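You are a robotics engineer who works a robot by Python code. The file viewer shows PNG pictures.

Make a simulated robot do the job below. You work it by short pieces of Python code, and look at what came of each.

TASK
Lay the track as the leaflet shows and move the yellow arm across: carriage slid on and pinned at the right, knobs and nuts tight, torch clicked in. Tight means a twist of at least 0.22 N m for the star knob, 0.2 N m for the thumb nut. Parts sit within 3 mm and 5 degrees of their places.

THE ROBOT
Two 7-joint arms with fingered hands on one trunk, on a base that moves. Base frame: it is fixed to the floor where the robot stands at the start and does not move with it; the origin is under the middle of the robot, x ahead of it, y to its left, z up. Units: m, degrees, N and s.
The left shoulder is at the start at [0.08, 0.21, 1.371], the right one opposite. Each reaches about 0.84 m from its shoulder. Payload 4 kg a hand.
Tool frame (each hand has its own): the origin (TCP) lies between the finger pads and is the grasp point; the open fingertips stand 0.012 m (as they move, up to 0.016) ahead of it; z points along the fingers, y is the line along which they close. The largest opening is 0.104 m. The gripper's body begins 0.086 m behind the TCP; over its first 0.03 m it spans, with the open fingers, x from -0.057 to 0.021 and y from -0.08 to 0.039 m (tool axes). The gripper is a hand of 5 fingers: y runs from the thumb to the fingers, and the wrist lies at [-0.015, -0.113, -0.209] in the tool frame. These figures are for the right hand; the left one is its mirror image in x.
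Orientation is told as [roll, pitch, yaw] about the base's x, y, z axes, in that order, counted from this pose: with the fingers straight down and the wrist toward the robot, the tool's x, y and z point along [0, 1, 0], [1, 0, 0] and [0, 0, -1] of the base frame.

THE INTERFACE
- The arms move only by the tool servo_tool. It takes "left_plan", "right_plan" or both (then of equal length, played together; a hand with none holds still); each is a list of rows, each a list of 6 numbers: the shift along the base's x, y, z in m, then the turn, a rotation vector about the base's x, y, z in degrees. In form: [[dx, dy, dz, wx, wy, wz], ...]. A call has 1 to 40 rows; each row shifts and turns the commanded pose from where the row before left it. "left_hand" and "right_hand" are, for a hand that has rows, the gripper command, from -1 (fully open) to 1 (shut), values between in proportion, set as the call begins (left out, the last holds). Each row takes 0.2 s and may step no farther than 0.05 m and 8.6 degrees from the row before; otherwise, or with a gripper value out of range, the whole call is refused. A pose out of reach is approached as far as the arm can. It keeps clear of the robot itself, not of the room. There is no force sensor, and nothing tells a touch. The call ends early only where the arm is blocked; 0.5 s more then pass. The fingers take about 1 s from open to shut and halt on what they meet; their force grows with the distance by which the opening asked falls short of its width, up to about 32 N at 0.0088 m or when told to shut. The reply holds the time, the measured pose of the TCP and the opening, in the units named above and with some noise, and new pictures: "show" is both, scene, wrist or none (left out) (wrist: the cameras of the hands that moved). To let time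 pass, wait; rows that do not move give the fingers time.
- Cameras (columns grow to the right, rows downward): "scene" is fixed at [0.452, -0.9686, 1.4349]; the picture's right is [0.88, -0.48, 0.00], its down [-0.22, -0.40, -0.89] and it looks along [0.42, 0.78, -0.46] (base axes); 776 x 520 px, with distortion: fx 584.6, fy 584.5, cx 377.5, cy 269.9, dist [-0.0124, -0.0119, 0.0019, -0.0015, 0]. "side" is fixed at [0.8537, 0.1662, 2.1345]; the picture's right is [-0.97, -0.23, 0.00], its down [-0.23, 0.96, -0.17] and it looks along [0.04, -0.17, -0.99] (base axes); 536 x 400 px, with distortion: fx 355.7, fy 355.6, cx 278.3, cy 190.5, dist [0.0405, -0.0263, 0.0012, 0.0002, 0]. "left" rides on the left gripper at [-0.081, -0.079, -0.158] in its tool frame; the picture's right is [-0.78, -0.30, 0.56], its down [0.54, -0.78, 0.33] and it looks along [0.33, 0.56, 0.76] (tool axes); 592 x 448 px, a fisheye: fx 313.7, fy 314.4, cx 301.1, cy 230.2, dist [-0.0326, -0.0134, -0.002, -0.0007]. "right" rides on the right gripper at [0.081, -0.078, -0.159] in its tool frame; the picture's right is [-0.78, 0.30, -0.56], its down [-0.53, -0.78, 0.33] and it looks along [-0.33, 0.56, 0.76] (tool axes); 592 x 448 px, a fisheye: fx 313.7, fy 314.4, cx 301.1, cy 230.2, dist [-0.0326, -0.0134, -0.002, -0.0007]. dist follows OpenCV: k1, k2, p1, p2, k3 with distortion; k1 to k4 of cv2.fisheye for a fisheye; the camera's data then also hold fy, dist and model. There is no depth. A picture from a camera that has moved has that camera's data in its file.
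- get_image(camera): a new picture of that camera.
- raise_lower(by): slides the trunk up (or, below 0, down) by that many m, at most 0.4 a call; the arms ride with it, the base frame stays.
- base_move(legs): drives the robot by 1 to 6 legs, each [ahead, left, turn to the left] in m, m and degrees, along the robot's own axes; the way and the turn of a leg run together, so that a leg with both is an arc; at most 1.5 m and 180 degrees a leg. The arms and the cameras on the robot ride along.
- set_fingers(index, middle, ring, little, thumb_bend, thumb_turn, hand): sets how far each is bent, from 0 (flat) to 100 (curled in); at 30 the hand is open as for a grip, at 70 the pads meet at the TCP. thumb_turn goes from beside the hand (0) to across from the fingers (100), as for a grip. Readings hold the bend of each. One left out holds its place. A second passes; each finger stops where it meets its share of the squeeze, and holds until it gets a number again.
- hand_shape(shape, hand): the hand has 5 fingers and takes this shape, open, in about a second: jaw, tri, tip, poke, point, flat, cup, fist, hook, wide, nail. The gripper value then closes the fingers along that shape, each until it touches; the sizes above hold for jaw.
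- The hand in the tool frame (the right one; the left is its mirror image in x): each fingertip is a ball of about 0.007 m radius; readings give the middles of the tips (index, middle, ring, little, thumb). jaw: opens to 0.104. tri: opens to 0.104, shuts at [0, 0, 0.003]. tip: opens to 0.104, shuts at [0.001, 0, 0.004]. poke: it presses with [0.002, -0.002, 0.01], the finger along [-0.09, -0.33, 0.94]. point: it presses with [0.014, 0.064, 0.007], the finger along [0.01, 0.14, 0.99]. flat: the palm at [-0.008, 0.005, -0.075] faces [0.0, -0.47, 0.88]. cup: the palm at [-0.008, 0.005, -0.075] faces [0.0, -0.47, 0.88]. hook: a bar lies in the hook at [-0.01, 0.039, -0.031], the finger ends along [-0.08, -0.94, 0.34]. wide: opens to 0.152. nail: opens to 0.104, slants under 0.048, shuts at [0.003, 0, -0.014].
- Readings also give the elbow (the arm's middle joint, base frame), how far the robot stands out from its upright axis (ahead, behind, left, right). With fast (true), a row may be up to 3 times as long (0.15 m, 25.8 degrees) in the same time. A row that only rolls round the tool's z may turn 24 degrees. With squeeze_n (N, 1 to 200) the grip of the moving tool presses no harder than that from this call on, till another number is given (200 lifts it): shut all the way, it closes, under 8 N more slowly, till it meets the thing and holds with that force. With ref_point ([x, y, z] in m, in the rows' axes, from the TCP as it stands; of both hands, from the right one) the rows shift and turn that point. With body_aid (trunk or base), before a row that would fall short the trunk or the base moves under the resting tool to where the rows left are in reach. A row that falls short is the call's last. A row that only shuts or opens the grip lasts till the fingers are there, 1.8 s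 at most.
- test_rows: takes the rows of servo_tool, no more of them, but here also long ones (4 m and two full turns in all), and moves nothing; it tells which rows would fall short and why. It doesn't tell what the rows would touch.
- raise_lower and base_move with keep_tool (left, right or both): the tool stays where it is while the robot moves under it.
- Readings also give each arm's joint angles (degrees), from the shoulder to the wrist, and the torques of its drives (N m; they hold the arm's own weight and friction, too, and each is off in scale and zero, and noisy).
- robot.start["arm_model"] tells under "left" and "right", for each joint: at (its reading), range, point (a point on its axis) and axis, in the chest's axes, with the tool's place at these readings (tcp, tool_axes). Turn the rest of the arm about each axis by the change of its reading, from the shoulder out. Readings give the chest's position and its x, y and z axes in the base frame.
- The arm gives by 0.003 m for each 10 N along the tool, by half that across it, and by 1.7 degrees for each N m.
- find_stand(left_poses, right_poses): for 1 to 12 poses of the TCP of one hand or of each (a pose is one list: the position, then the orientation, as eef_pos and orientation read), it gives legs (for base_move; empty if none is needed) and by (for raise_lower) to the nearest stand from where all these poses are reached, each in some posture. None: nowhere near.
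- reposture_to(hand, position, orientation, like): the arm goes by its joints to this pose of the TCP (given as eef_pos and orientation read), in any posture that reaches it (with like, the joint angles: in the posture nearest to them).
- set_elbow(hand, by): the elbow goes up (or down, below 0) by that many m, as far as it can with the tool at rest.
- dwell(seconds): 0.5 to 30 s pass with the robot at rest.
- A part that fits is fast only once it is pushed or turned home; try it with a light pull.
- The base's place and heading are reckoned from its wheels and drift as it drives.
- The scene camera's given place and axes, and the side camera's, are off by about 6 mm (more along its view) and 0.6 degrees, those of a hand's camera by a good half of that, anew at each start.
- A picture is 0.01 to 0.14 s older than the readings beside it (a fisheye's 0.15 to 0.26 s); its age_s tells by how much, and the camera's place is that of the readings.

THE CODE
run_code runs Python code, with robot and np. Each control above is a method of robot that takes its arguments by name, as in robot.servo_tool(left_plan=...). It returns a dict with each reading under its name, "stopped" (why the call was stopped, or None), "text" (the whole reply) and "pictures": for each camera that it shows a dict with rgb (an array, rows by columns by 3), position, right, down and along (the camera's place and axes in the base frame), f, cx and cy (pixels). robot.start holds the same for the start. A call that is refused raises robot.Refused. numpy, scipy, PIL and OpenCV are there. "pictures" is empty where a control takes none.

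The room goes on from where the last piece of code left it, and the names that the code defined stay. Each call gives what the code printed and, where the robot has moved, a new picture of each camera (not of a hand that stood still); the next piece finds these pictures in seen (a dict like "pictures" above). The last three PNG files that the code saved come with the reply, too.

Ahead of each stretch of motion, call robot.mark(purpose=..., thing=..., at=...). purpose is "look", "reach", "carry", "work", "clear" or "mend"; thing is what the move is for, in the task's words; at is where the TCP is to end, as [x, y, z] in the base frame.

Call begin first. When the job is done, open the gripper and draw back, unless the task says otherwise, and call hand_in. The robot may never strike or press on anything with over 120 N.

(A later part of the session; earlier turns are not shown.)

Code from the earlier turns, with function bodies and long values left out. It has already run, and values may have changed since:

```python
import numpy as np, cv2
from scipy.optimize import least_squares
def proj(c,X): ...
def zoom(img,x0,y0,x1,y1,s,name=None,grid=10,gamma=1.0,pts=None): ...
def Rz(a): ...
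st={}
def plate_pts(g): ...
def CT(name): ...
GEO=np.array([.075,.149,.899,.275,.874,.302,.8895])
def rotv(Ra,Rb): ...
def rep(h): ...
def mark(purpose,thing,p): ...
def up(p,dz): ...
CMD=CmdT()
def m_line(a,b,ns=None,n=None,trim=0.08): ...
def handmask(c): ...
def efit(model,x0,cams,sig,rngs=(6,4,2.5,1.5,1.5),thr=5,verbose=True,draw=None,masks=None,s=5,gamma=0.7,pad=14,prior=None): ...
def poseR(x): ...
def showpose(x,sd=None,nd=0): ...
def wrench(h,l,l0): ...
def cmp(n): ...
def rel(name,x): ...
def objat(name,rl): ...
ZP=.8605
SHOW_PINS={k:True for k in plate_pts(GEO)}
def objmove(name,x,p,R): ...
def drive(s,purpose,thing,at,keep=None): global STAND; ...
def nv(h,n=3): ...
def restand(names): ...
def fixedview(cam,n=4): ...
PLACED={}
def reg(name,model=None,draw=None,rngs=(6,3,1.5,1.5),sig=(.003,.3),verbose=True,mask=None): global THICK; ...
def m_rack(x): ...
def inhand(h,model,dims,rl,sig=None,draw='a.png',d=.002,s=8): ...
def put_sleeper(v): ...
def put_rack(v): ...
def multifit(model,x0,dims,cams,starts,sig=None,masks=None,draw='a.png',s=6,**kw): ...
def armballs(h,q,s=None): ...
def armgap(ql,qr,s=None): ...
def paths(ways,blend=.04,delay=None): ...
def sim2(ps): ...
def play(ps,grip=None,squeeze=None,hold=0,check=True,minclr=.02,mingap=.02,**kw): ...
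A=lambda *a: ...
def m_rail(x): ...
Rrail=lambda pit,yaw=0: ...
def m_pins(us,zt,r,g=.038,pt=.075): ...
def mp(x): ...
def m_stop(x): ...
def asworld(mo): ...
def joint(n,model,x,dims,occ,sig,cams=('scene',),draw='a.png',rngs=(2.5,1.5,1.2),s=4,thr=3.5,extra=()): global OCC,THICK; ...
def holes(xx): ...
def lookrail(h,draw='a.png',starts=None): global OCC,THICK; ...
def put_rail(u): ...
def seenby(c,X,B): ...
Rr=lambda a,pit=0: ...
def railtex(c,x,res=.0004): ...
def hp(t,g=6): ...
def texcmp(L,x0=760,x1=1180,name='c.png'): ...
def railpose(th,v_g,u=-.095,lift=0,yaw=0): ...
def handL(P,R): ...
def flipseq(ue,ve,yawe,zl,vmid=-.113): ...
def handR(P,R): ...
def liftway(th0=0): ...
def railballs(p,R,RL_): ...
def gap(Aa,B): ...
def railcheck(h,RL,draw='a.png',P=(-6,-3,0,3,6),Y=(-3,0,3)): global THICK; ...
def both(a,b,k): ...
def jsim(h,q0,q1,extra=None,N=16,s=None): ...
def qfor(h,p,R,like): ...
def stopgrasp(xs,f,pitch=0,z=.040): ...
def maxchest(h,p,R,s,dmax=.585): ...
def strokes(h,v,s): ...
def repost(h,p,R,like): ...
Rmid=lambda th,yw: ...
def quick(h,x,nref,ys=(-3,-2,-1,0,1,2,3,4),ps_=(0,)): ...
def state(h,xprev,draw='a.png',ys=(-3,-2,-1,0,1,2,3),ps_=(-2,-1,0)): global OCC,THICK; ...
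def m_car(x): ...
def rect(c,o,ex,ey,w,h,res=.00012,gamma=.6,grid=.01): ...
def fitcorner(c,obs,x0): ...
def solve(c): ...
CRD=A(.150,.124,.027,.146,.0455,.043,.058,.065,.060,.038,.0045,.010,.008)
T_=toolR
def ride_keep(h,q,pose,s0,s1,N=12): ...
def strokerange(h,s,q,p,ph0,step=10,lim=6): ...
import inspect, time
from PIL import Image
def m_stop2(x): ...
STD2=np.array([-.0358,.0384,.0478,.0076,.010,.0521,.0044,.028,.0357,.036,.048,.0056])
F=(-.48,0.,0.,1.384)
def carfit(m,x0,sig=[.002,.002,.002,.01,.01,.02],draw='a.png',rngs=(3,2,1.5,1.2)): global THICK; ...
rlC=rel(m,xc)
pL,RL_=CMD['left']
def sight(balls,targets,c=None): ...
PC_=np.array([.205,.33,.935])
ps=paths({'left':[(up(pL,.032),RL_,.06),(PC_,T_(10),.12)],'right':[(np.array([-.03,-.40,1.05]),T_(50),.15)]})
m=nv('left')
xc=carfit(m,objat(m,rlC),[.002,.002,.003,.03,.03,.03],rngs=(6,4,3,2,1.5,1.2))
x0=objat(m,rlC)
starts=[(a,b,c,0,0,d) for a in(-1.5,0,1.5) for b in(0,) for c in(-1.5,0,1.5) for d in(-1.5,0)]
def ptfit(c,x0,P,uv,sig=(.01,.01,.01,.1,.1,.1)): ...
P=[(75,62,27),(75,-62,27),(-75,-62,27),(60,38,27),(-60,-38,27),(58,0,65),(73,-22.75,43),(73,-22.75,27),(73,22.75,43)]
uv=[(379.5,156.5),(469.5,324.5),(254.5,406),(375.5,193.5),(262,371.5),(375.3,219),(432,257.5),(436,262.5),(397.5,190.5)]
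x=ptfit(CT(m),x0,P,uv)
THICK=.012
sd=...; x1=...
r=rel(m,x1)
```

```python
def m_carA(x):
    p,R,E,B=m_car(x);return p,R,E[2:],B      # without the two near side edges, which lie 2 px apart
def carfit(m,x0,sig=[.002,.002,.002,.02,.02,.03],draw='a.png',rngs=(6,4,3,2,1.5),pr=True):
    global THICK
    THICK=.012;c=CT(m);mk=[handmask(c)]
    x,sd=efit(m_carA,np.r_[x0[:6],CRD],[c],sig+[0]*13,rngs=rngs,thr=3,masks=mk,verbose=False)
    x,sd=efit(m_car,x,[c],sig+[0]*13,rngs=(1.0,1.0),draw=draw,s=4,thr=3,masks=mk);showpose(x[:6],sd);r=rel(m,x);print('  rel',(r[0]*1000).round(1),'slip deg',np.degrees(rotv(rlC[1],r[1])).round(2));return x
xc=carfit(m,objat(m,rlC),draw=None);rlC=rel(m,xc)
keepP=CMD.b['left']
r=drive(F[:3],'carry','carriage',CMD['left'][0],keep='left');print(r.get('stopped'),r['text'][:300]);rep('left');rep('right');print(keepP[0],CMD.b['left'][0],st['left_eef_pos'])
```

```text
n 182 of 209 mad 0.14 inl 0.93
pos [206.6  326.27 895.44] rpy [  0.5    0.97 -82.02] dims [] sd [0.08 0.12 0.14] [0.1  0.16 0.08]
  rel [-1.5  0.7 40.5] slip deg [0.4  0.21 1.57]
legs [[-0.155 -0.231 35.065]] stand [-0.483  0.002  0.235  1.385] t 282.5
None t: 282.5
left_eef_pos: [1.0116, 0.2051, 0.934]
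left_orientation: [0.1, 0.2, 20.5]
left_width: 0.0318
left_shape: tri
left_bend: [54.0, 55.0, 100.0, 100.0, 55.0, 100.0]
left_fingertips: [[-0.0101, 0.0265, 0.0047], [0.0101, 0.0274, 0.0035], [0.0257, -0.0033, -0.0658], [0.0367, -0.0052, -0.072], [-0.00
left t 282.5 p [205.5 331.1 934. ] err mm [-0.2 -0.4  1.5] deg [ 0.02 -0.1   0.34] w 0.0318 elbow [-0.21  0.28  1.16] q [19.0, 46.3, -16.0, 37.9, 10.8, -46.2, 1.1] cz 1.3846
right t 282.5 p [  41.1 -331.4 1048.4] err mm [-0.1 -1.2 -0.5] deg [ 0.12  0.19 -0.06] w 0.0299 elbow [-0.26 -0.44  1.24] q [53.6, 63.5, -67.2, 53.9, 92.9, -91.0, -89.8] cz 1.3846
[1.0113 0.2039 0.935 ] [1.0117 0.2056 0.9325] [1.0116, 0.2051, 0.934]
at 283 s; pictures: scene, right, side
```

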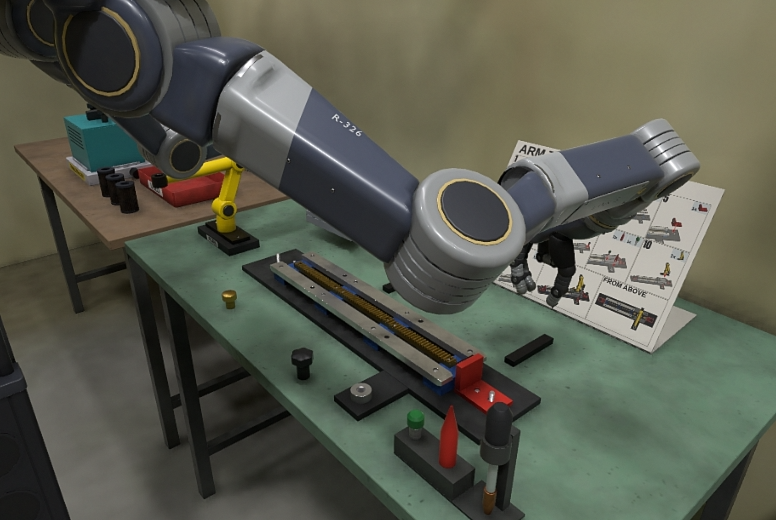

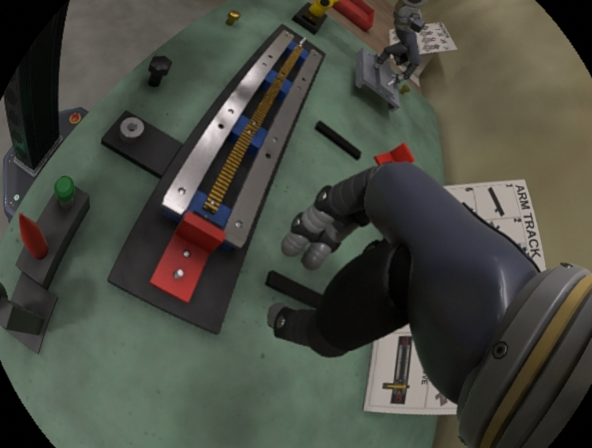

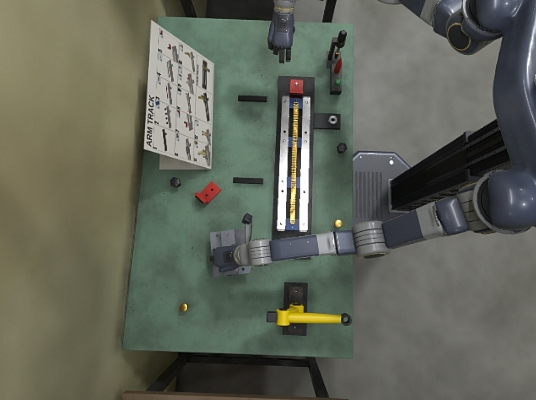

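```python
print(PLACED['rail0.038'].__class__, len(PLACED['rail0.038']), [type(a) for a in PLACED['rail0.038']])
OCC=[];nr=nv('right');reg(nr,rngs=(12,8,4,2,1.5),sig=(.006,.5),draw='b.png');restand([nr]);cmp(nr)
m=nv('left');xc=carfit(m,objat(m,rlC))
```

```text
<class 'tuple'> 2 [<class 'list'>, <class 'list'>]
n 1466 of 1525 mad 0.27 inl 0.86
R123 [  44.9 -331.3 1048.5] cmd [-3.7  1.1  0.4] [-0.22 -0.2  -0.18] cam [-5.1  0.5 -0.2] [-0.11 -0.02 -0.08] read [-3.8 -0.1 -0.1] [-0.11 -0.01 -0.24]
stand shift [-4.65 -0.19 -0.08] [-0.478  0.     0.32   1.385]
R123 [  44.9 -331.3 1048.5] cmd [1.4 0.6 0.4] [-0.22 -0.2  -0.09] cam [ 0.  -0.1 -0.2] [-0.11 -0.02  0.01] read [ 1.3 -0.7 -0.1] [-0.11 -0.01 -0.16]
n 237 of 271 mad 0.15 inl 0.97
pos [209.11 330.38 893.13] rpy [ -0.04   3.7  -80.57] dims [] sd [0.08 0.09 0.13] [0.1  0.14 0.07]
  rel [-0.1  0.4 41.3] slip deg [ 0.28  2.6  -1.41]
at 283 s; pictures: b.png, a.png
```

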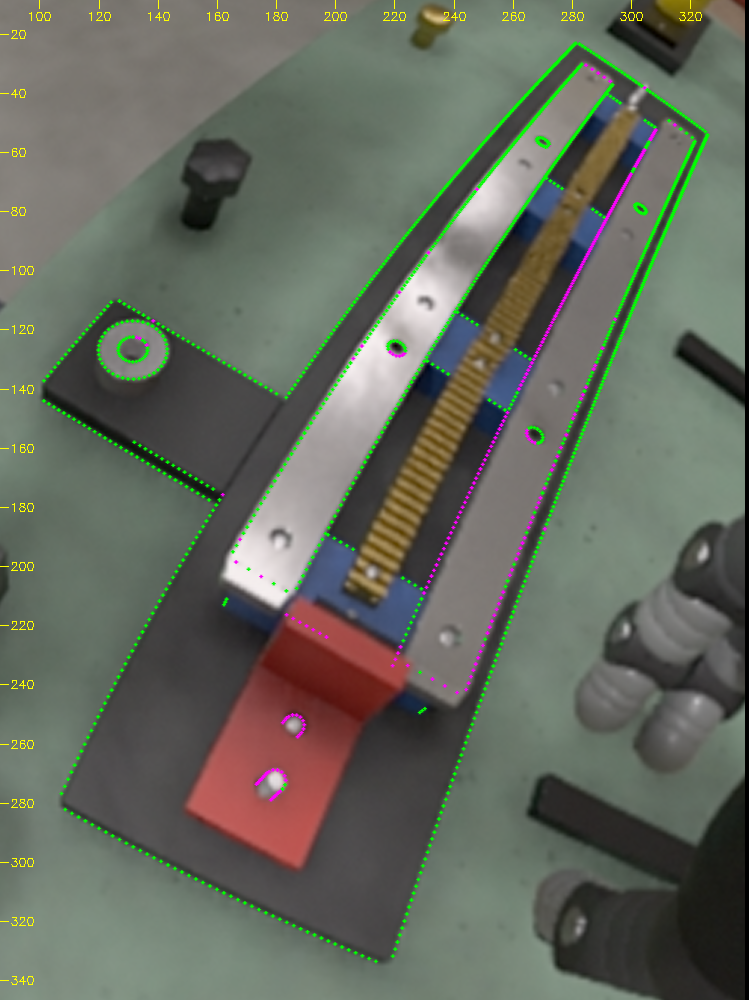

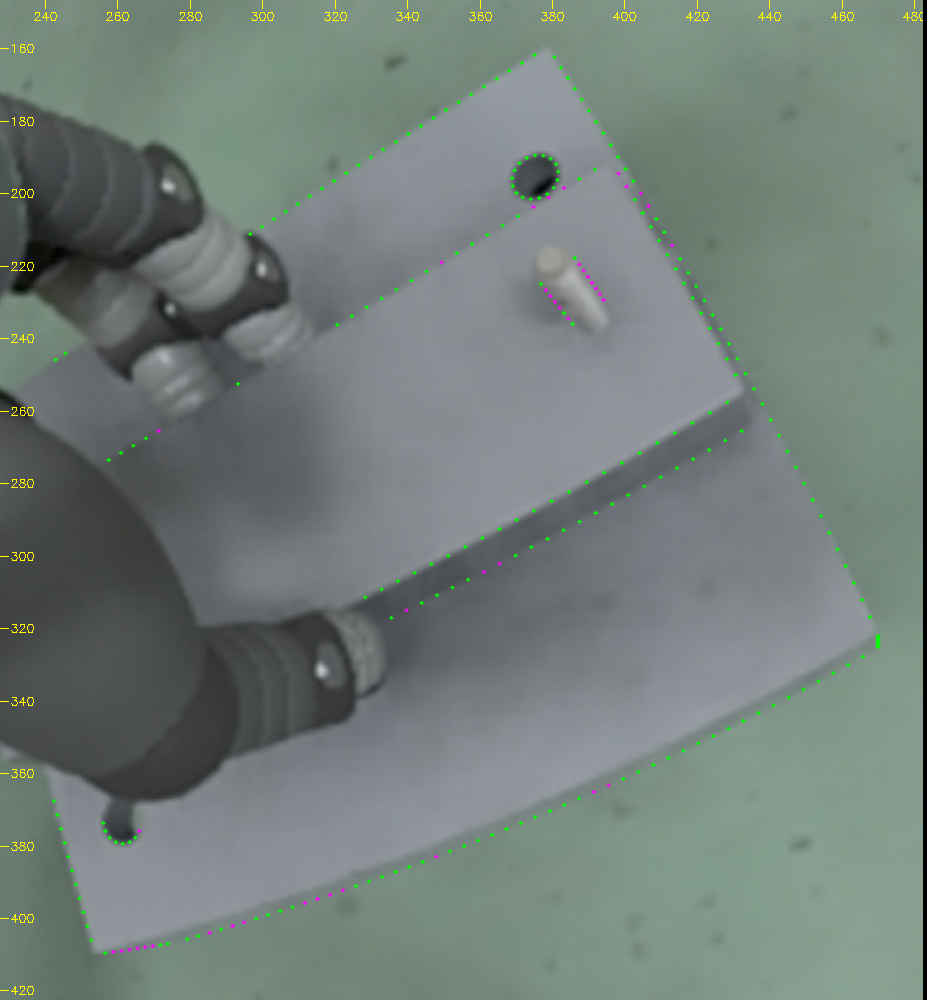

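```python
XR=np.r_[-.0005,-.2909,.8618,0,0,np.radians(88.8),STD2];mo=m_stop2(XR)
PLACED['stopR']=(asworld(mo),[(-.024,.024,-.327,-.2526,ZP,.8694),(-.024,.024,-.2626,-.2526,ZP,.9139)])
print(PLACED['rail0.038'][1],{k:v for k,v in SHOW_PINS.items() if v}, {k:np.round(v,3) for k,v in plate_pts(GEO).items() if SHOW_PINS[k]})
rlC=rel(m,xc);RC=Rz(-np.pi/2)
c1=objmove(m,xc,np.array([0,.338,.897]),RC);c2=objmove(m,xc,np.array([0,.338,.8795]),RC);print(c1[0],c2[0])
mark('carry','carriage',c2[0])
ps=paths({'left':[(c1[0],c1[1],.10),(c2[0],c2[1],.04)]},blend=.008);play(ps,hold=2)
def carlook(draw='a.png'):
    global OCC,THICK
    m=nv('left');x=carfit(m,objat(m,rlC),draw=None);r=rel(m,x);mo=m_car(x);OCC=[(mo[0],mo[1],[np.array(b)+np.tile([-.002,.002],3) for b in mo[3]])]
    reg(m,rngs=(8,5,3,1.5,1.5));x=carfit(m,objat(m,r),draw=draw,rngs=(2,1.5));return m,x
m,xc=carlook()
```

```text
[(0.024, 0.052, -0.251, 0.251, 0.0227, 0.0347)] {'sL': True, 'sR': True, 'stL': True, 'stR': True} {'sL': array([0.   , 0.277, 0.869]), 'sR': array([ 0.   , -0.277,  0.869]), 'stL': array([0.   , 0.305, 0.884]), 'stR': array([ 0.   , -0.305,  0.884])}
[0.0007 0.3415 0.9363] [0.0007 0.3415 0.9188]
 sim: min clr 0.073 at row 12 elbow [-0.38  0.23  1.09] | min margin 39 at 0 [ 20.  44. -16.  41.  12. -47.  -1.] | max err 0.0 | end [ 40.   9. -13.  85.  23. -63. -31.] [-0.38  0.23  1.09]
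 rows 13 arm gap 0.27 at 0 (np.int64(0), np.int64(0)) end 0.27
left t 285.6 p [ -1.6 341.2 921.8] err mm [-2.3 -0.4  3. ] deg [-0.19 -0.08  0.68] w 0.0324 elbow [-0.38  0.23  1.08] q [39.5, 8.7, -11.3, 86.7, 22.7, -64.2, -30.0] cz 1.3844
n 230 of 272 mad 0.17 inl 0.94
pos [ -0.51 338.5  881.2 ] rpy [ -0.22   0.98 -89.75] dims [] sd [0.08 0.08 0.13] [0.1  0.13 0.07]
  rel [ 0.6  0.3 41.5] slip deg [ 0.11  1.15 -0.11]
n 342 of 365 mad 0.17 inl 0.91
L125 [ -2.6 340.7 920.7] cmd [ 3.4  0.9 -1.9] [ 0.13 -0.65 -0.71] cam [ 1.9 -0.1  2. ] [ 0.06 -0.68 -0.01] read [1.  0.5 1.1] [-0.06 -0.73 -0.03]
n 230 of 272 mad 0.17 inl 0.94
pos [ -2.94 338.53 879.23] rpy [ -0.9    0.92 -89.75] dims [] sd [0.08 0.08 0.13] [0.1  0.13 0.07]
  rel [ 0.6  0.3 41.5] slip deg [ 0.11  1.15 -0.11]
at 286 s; pictures: scene, left, side, a.png
```

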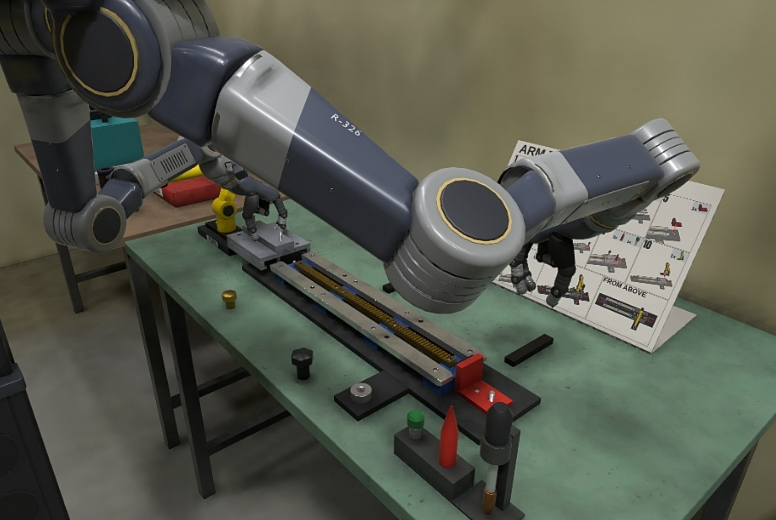

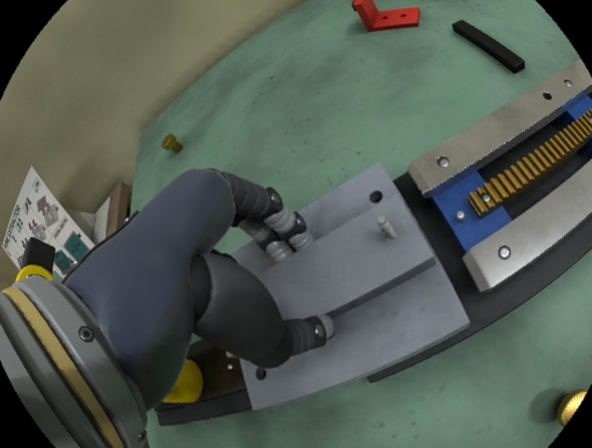

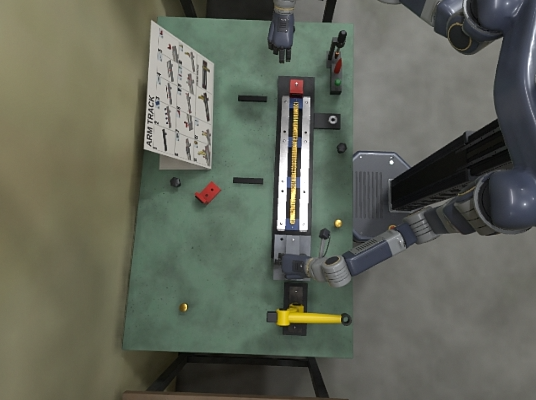

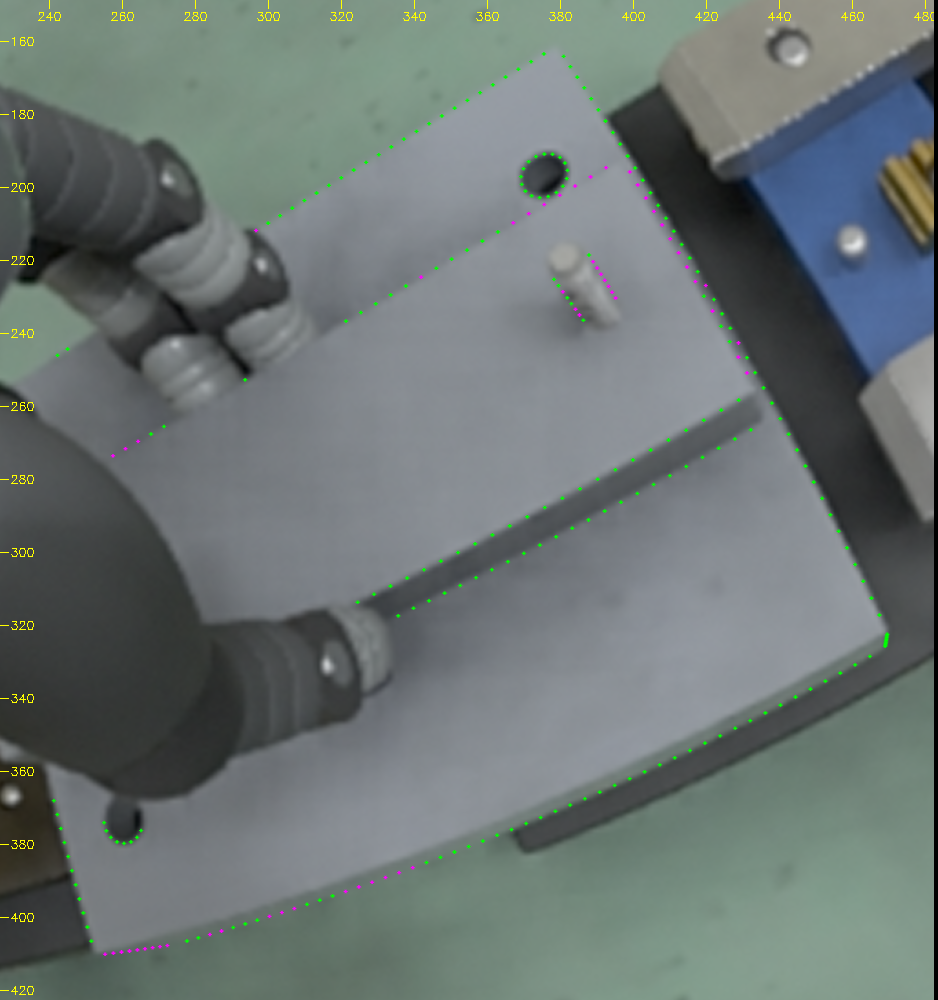

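```python
x_=XR.copy();x_[2]-=ZP;PLACED['stopR']=(asworld(m_stop2(x_)),[(-.024,.024,-.327,-.2526,0,.009),(-.024,.024,-.2626,-.2526,0,.0534)]);SHOW_PINS['sR']=False;SHOW_PINS['stR']=False
nr=nv('right');OCC=[];reg(nr,rngs=(4,2,1.5))
x=joint(m,m_car,xc,CRD,None,[.002]*3+[.02]*3,s=4,rngs=(1.2,1.2,1.0),extra=(nr,),draw='b.png')
cs=fixedview('scene');cr=CT(nr)
ims=[]
for c in(cs,cr):
    uv=proj(c,np.array([[0,.27,.89]]))[0];P=np.array([x[:3]+poseR(x)@p for p in [(.075,sy*.062,z) for sy in(-1,1) for z in(0,.027)]+[(.075,sy*.054,.017) for sy in(-1,1)]+[(-.075,-.062,0),(-.075,-.062,.027)]])
    w=40 if c is cs else 34
    ims.append(np.asarray(zoom(c['rgb'],int(uv[0]-w),max(0,int(uv[1]-w*.8)),int(uv[0]+w),int(uv[1]+w*.6),10,None,grid=20,gamma=.6,pts=proj(c,P))))
H=max(i.shape[0] for i in ims);Image.fromarray(np.hstack([np.pad(i,((0,H-i.shape[0]),(0,0),(0,0))) for i in ims])).save('a.png')
```

```text
n 1436 of 1641 mad 0.27 inl 0.85
R126 [  45.1 -331.4 1048.5] cmd [1.2 0.7 0.4] [-0.23 -0.21 -0.11] cam [-0.9  0.1  1.7] [-0.16 -0.02 -0.1 ] read [ 0.7 -0.5  0.3] [-0.12 -0.01 -0.17]
n 3536 of 3954 mad 0.18 inl 0.94
 adj [[-0.4, 0.1, -0.12, -0.01, -0.1, 0.01], [-0.05, 0.59, 0.56, -0.11, 0.0, -0.02], [3.98, 0.97, -0.59, 0.03, 0.2, 0.02]]
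pos [ -3.06 338.55 879.29] rpy [ -0.75   0.8  -89.73] dims [] sd [0.1  0.18 0.18] [0.11 0.11 0.07]
at 286 s; pictures: b.png, a.png
```

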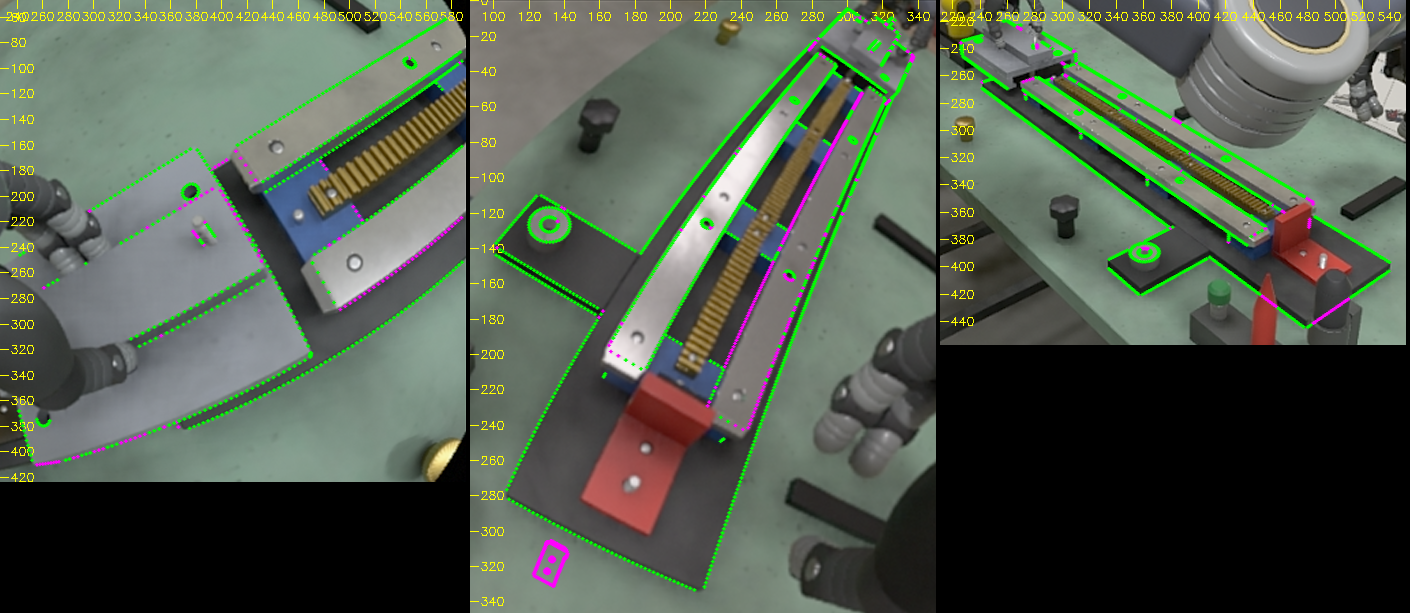

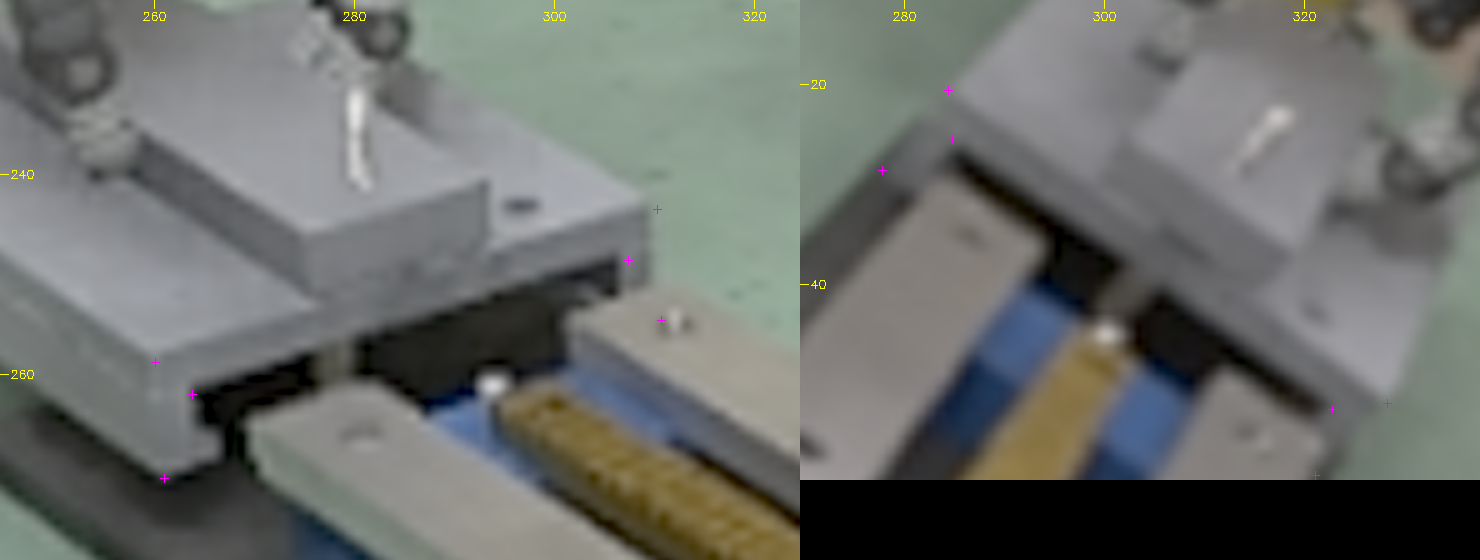

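```python
PLACED['stopR']=(asworld(m_stop2(XR)),PLACED['stopR'][1])
rlC=rel(m,x);c1=objmove(m,x,np.array([-.0004,.330,.8788]),RC)
mark('work','carriage',c1[0])
play(paths({'left':[(c1[0],c1[1],.025)]}),hold=1,check=False)
m,xc=carlook();x=joint(m,m_car,xc,CRD,None,[.002]*3+[.02]*3,s=4,rngs=(1.2,1.2,1.0),draw='b.png');LC1=dict(st)
```

```text
left t 286.5 p [ -0.2 332.5 921.7] err mm [-3.1 -1.1  3.4] deg [0.2  0.18 0.46] w 0.0324 elbow [-0.38  0.23  1.09] q [39.0, 8.2, -11.5, 86.9, 23.4, -63.6, -30.0] cz 1.3844
n 232 of 271 mad 0.16 inl 0.93
pos [  0.5  330.01 880.94] rpy [  0.31   0.22 -90.2 ] dims [] sd [0.07 0.07 0.13] [0.1  0.14 0.07]
  rel [ 0.4  0.3 41.5] slip deg [ 0.06 -0.07 -0.05]
n 347 of 379 mad 0.15 inl 0.95
L127 [ -0.6 332.7 920.4] cmd [ 3.5  0.9 -2.1] [-0.21 -0.92 -0.52] cam [0.5 0.1 1.9] [-0.06 -0.73 -0.05] read [ 0.4 -0.2  1.3] [-0.   -0.74 -0.06]
n 232 of 271 mad 0.15 inl 0.93
pos [ -0.55 330.   878.99] rpy [ -0.42   0.28 -90.15] dims [] sd [0.07 0.07 0.13] [0.1  0.14 0.07]
  rel [ 0.4  0.3 41.5] slip deg [ 0.06 -0.07 -0.05]
n 2061 of 2206 mad 0.14 inl 0.95
 adj [[0.01, 0.02, -0.07, -0.0, 0.01, 0.02], [3.25, 1.99, -0.58, -0.01, 0.17, -0.03]]
pos [ -0.57 330.07 878.93] rpy [ -0.33   0.37 -90.1 ] dims [] sd [0.12 0.17 0.2 ] [0.12 0.13 0.07]
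at 287 s; pictures: scene, left, side, a.png, b.png
```

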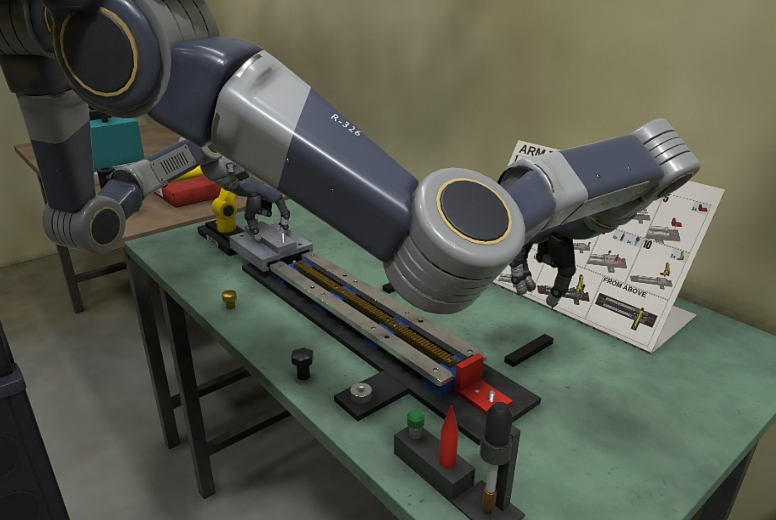

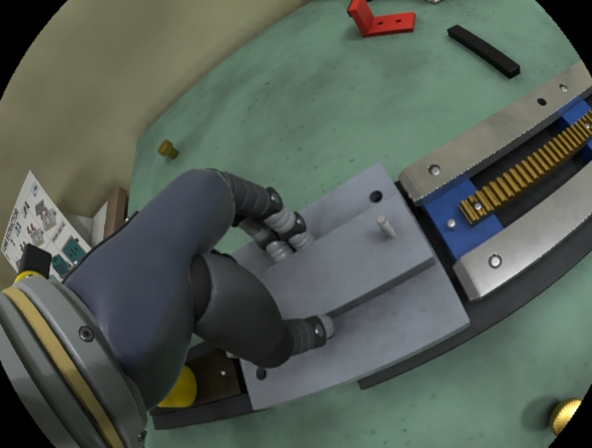

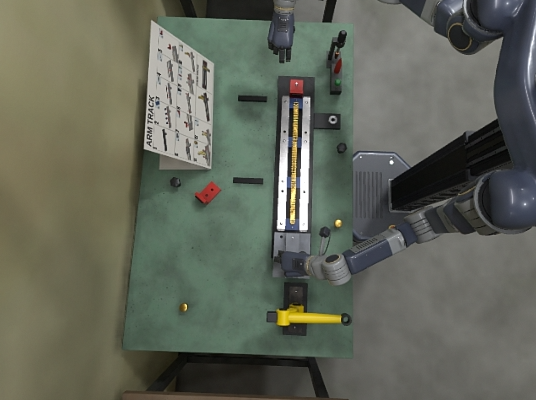

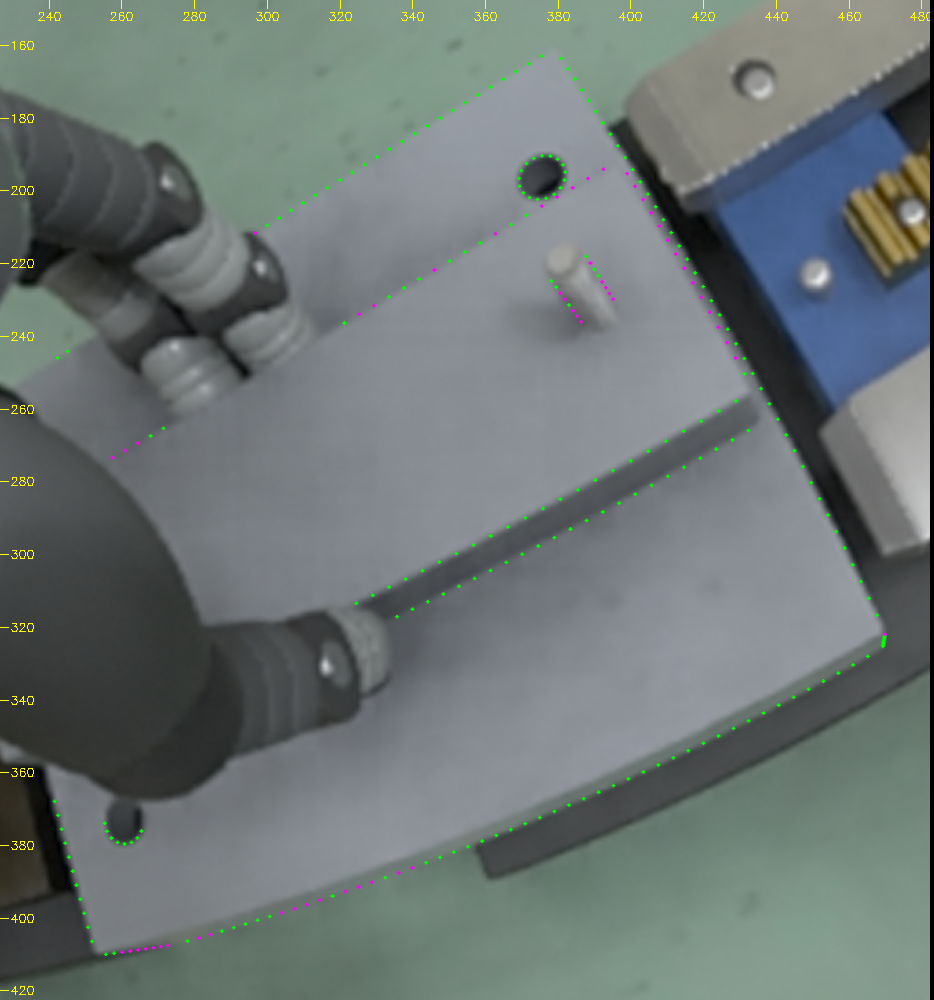

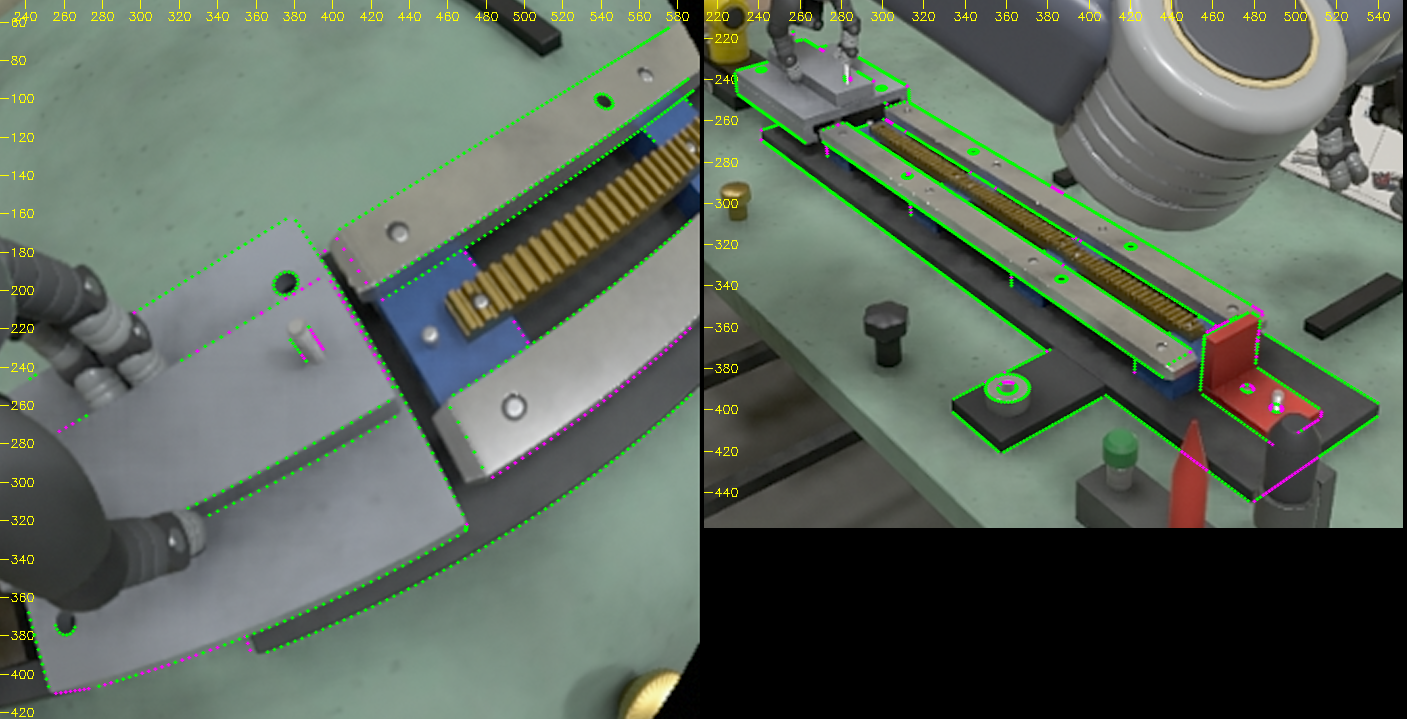

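```python
rlC=rel(m,x);pL,RL_=CMD['left']
mark('work','carriage',pL+[.0004,-.015,0])
play(paths({'left':[(pL+[.0004,-.015,0],RL_,.025)]}),hold=1,check=False)
print(wrench('left',st,LC1)[:2])
m,xc=carlook();x=joint(m,m_car,xc,CRD,None,[.002]*3+[.02]*3,s=4,rngs=(1.2,1.2,1.0),draw=None)
```

```text
left t 287.8 p [  0.6 317.2 921.8] err mm [-2.7 -1.4  3.5] deg [0.2  0.18 0.36] w 0.0325 elbow [-0.38  0.22  1.08] q [37.5, 6.9, -12.4, 88.3, 21.8, -62.8, -27.5] cz 1.3844
(array([-0.1373, -0.7258, -1.1201]), array([ 0.136 , -0.2585,  0.1365]))
n 239 of 272 mad 0.15 inl 0.87
pos [  1.99 313.59 880.38] rpy [  0.19   0.44 -89.17] dims [] sd [0.08 0.07 0.13] [0.1  0.13 0.07]
  rel [ 0.2  0.3 41.5] slip deg [ 0.14  0.14 -1.04]
n 356 of 391 mad 0.14 inl 0.97
L128 [ -0.4 318.5 920.2] cmd [ 3.6  0.  -2. ] [-0.2  -0.88 -0.41] cam [ 1.8 -2.   1.6] [-0.07 -0.7   0.03] read [ 1.  -1.4  1.6] [ 0.   -0.71 -0.05]
n 239 of 272 mad 0.15 inl 0.87
pos [ -0.37 315.66 878.78] rpy [ -0.51   0.52 -89.2 ] dims [] sd [0.07 0.07 0.13] [0.1  0.13 0.07]
  rel [ 0.2  0.3 41.5] slip deg [ 0.14  0.14 -1.04]
n 2071 of 2214 mad 0.15 inl 0.95
 adj [[-0.08, 0.05, -0.11, -0.03, -0.02, 0.0], [4.13, 0.65, -0.86, 0.05, 0.2, 0.04]]
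pos [ -0.36 315.63 878.68] rpy [ -0.39   0.48 -89.19] dims [] sd [0.12 0.22 0.2 ] [0.12 0.13 0.08]
at 288 s; pictures: scene, left, side, a.png
```

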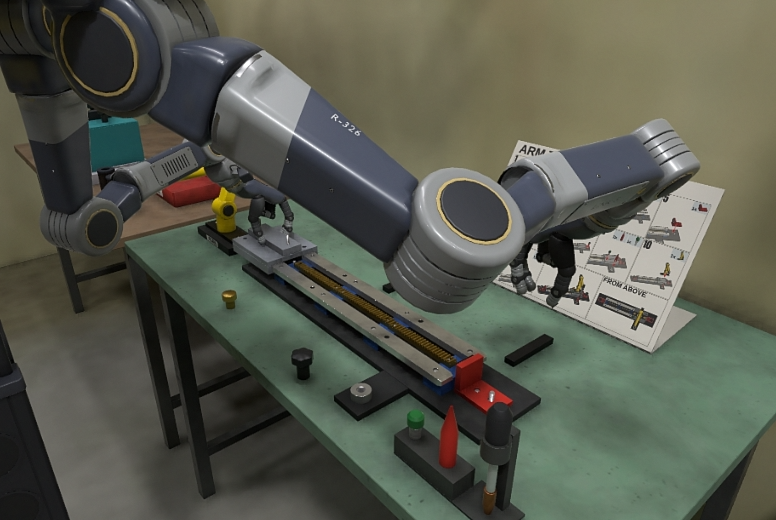

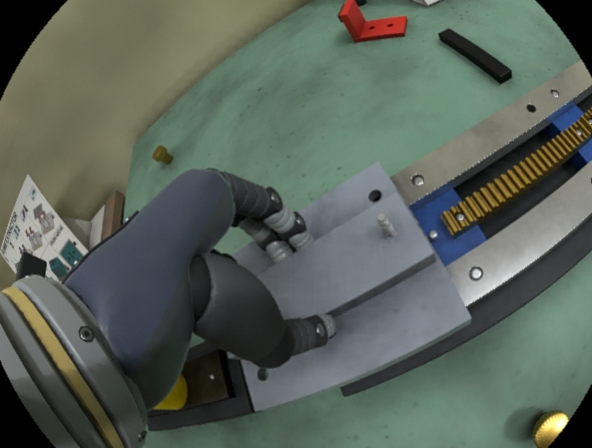

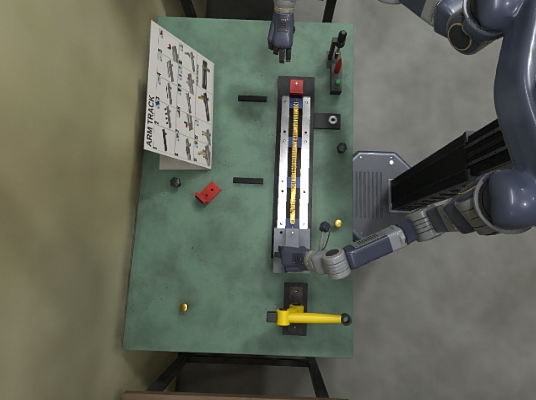

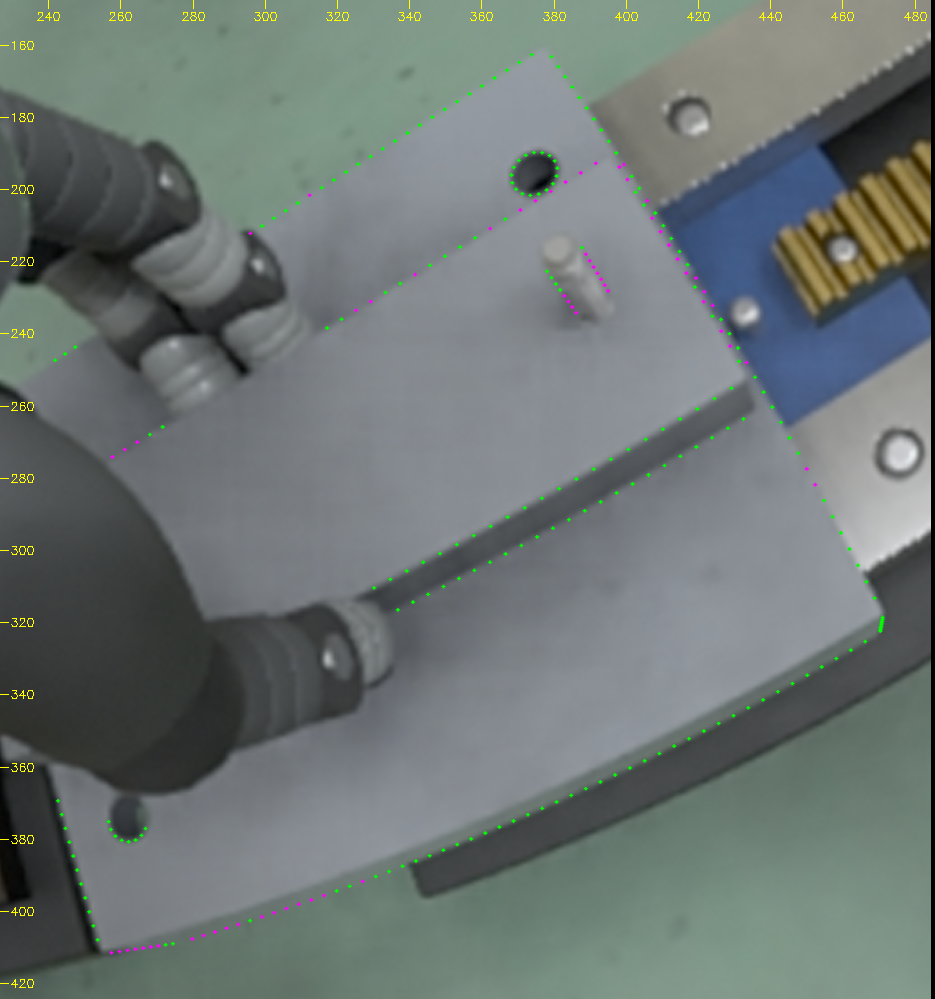

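```python
rlC=rel(m,x);pL,RL_=CMD['left']
mark('work','carriage',pL+[.0003,-.135,-.0004])
play(paths({'left':[(pL+[.0002,-.03,-.0002],Rz(np.radians(-.4))@RL_,.04),(pL+[.0003,-.135,-.0004],Rz(np.radians(-.4))@RL_,.07)]},blend=.01),hold=1)
print(wrench('left',st,LC1)[:2])
m,xc=carlook();x=joint(m,m_car,xc,CRD,None,[.002]*3+[.02]*3,s=4,rngs=(1.2,1.2,1.0),draw='b.png')
```

```text
sim: min clr 0.101 at row 0 elbow [-0.38  0.22  1.08] | min margin 53 at 0 [ 37.   7. -13.  87.  22. -62. -27.] | max err 0.0 | end [ 24.   2. -23.  92.   6. -57.  -1.] [-0.41  0.21  1.08]
 rows 12 arm gap 0.27 at 11 (np.int64(0), np.int64(0)) end 0.27
left t 291.0 p [  1.3 184.2 921.9] err mm [-2.2  0.7  4. ] deg [ 0.   -0.13  0.46] w 0.0296 elbow [-0.42  0.21  1.09] q [23.7, 0.4, -22.5, 94.6, 5.4, -57.2, -1.1] cz 1.3835
(array([11.9665,  2.9134, -0.3521]), array([-1.3784,  2.5203, -1.2698]))
n 254 of 271 mad 0.13 inl 0.94
pos [  2.19 178.04 879.4 ] rpy [  0.32   0.18 -90.11] dims [] sd [0.06 0.07 0.12] [0.09 0.12 0.06]
  rel [-0.1 -0.2 42.7] slip deg [ 0.33 -0.05  0.62]
n 449 of 485 mad 0.09 inl 0.97
L129 [ -0.9 182.8 921.8] cmd [ 4.4  0.8 -3.9] [-0.05 -0.24 -0.41] cam [ 2.8 -1.3  0.2] [-0.11 -0.36  0.11] read [2.2 1.4 0.1] [-0.04 -0.36  0.05]
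n 254 of 271 mad 0.13 inl 0.94
pos [ -0.91 179.39 879.14] rpy [ -0.04   0.29 -90.23] dims [] sd [0.06 0.07 0.12] [0.09 0.12 0.06]
  rel [-0.1 -0.2 42.7] slip deg [ 0.33 -0.05  0.62]
n 1989 of 2099 mad 0.11 inl 0.95
 adj [[-0.16, 0.17, -0.15, -0.03, -0.04, 0.01], [2.5, 0.06, -1.56, 0.07, 0.09, 0.04]]
pos [ -0.89 179.41 878.8 ] rpy [  0.06   0.23 -90.19] dims [] sd [0.08 0.17 0.14] [0.11 0.12 0.06]
at 291 s; pictures: scene, left, side, a.png, b.png
```

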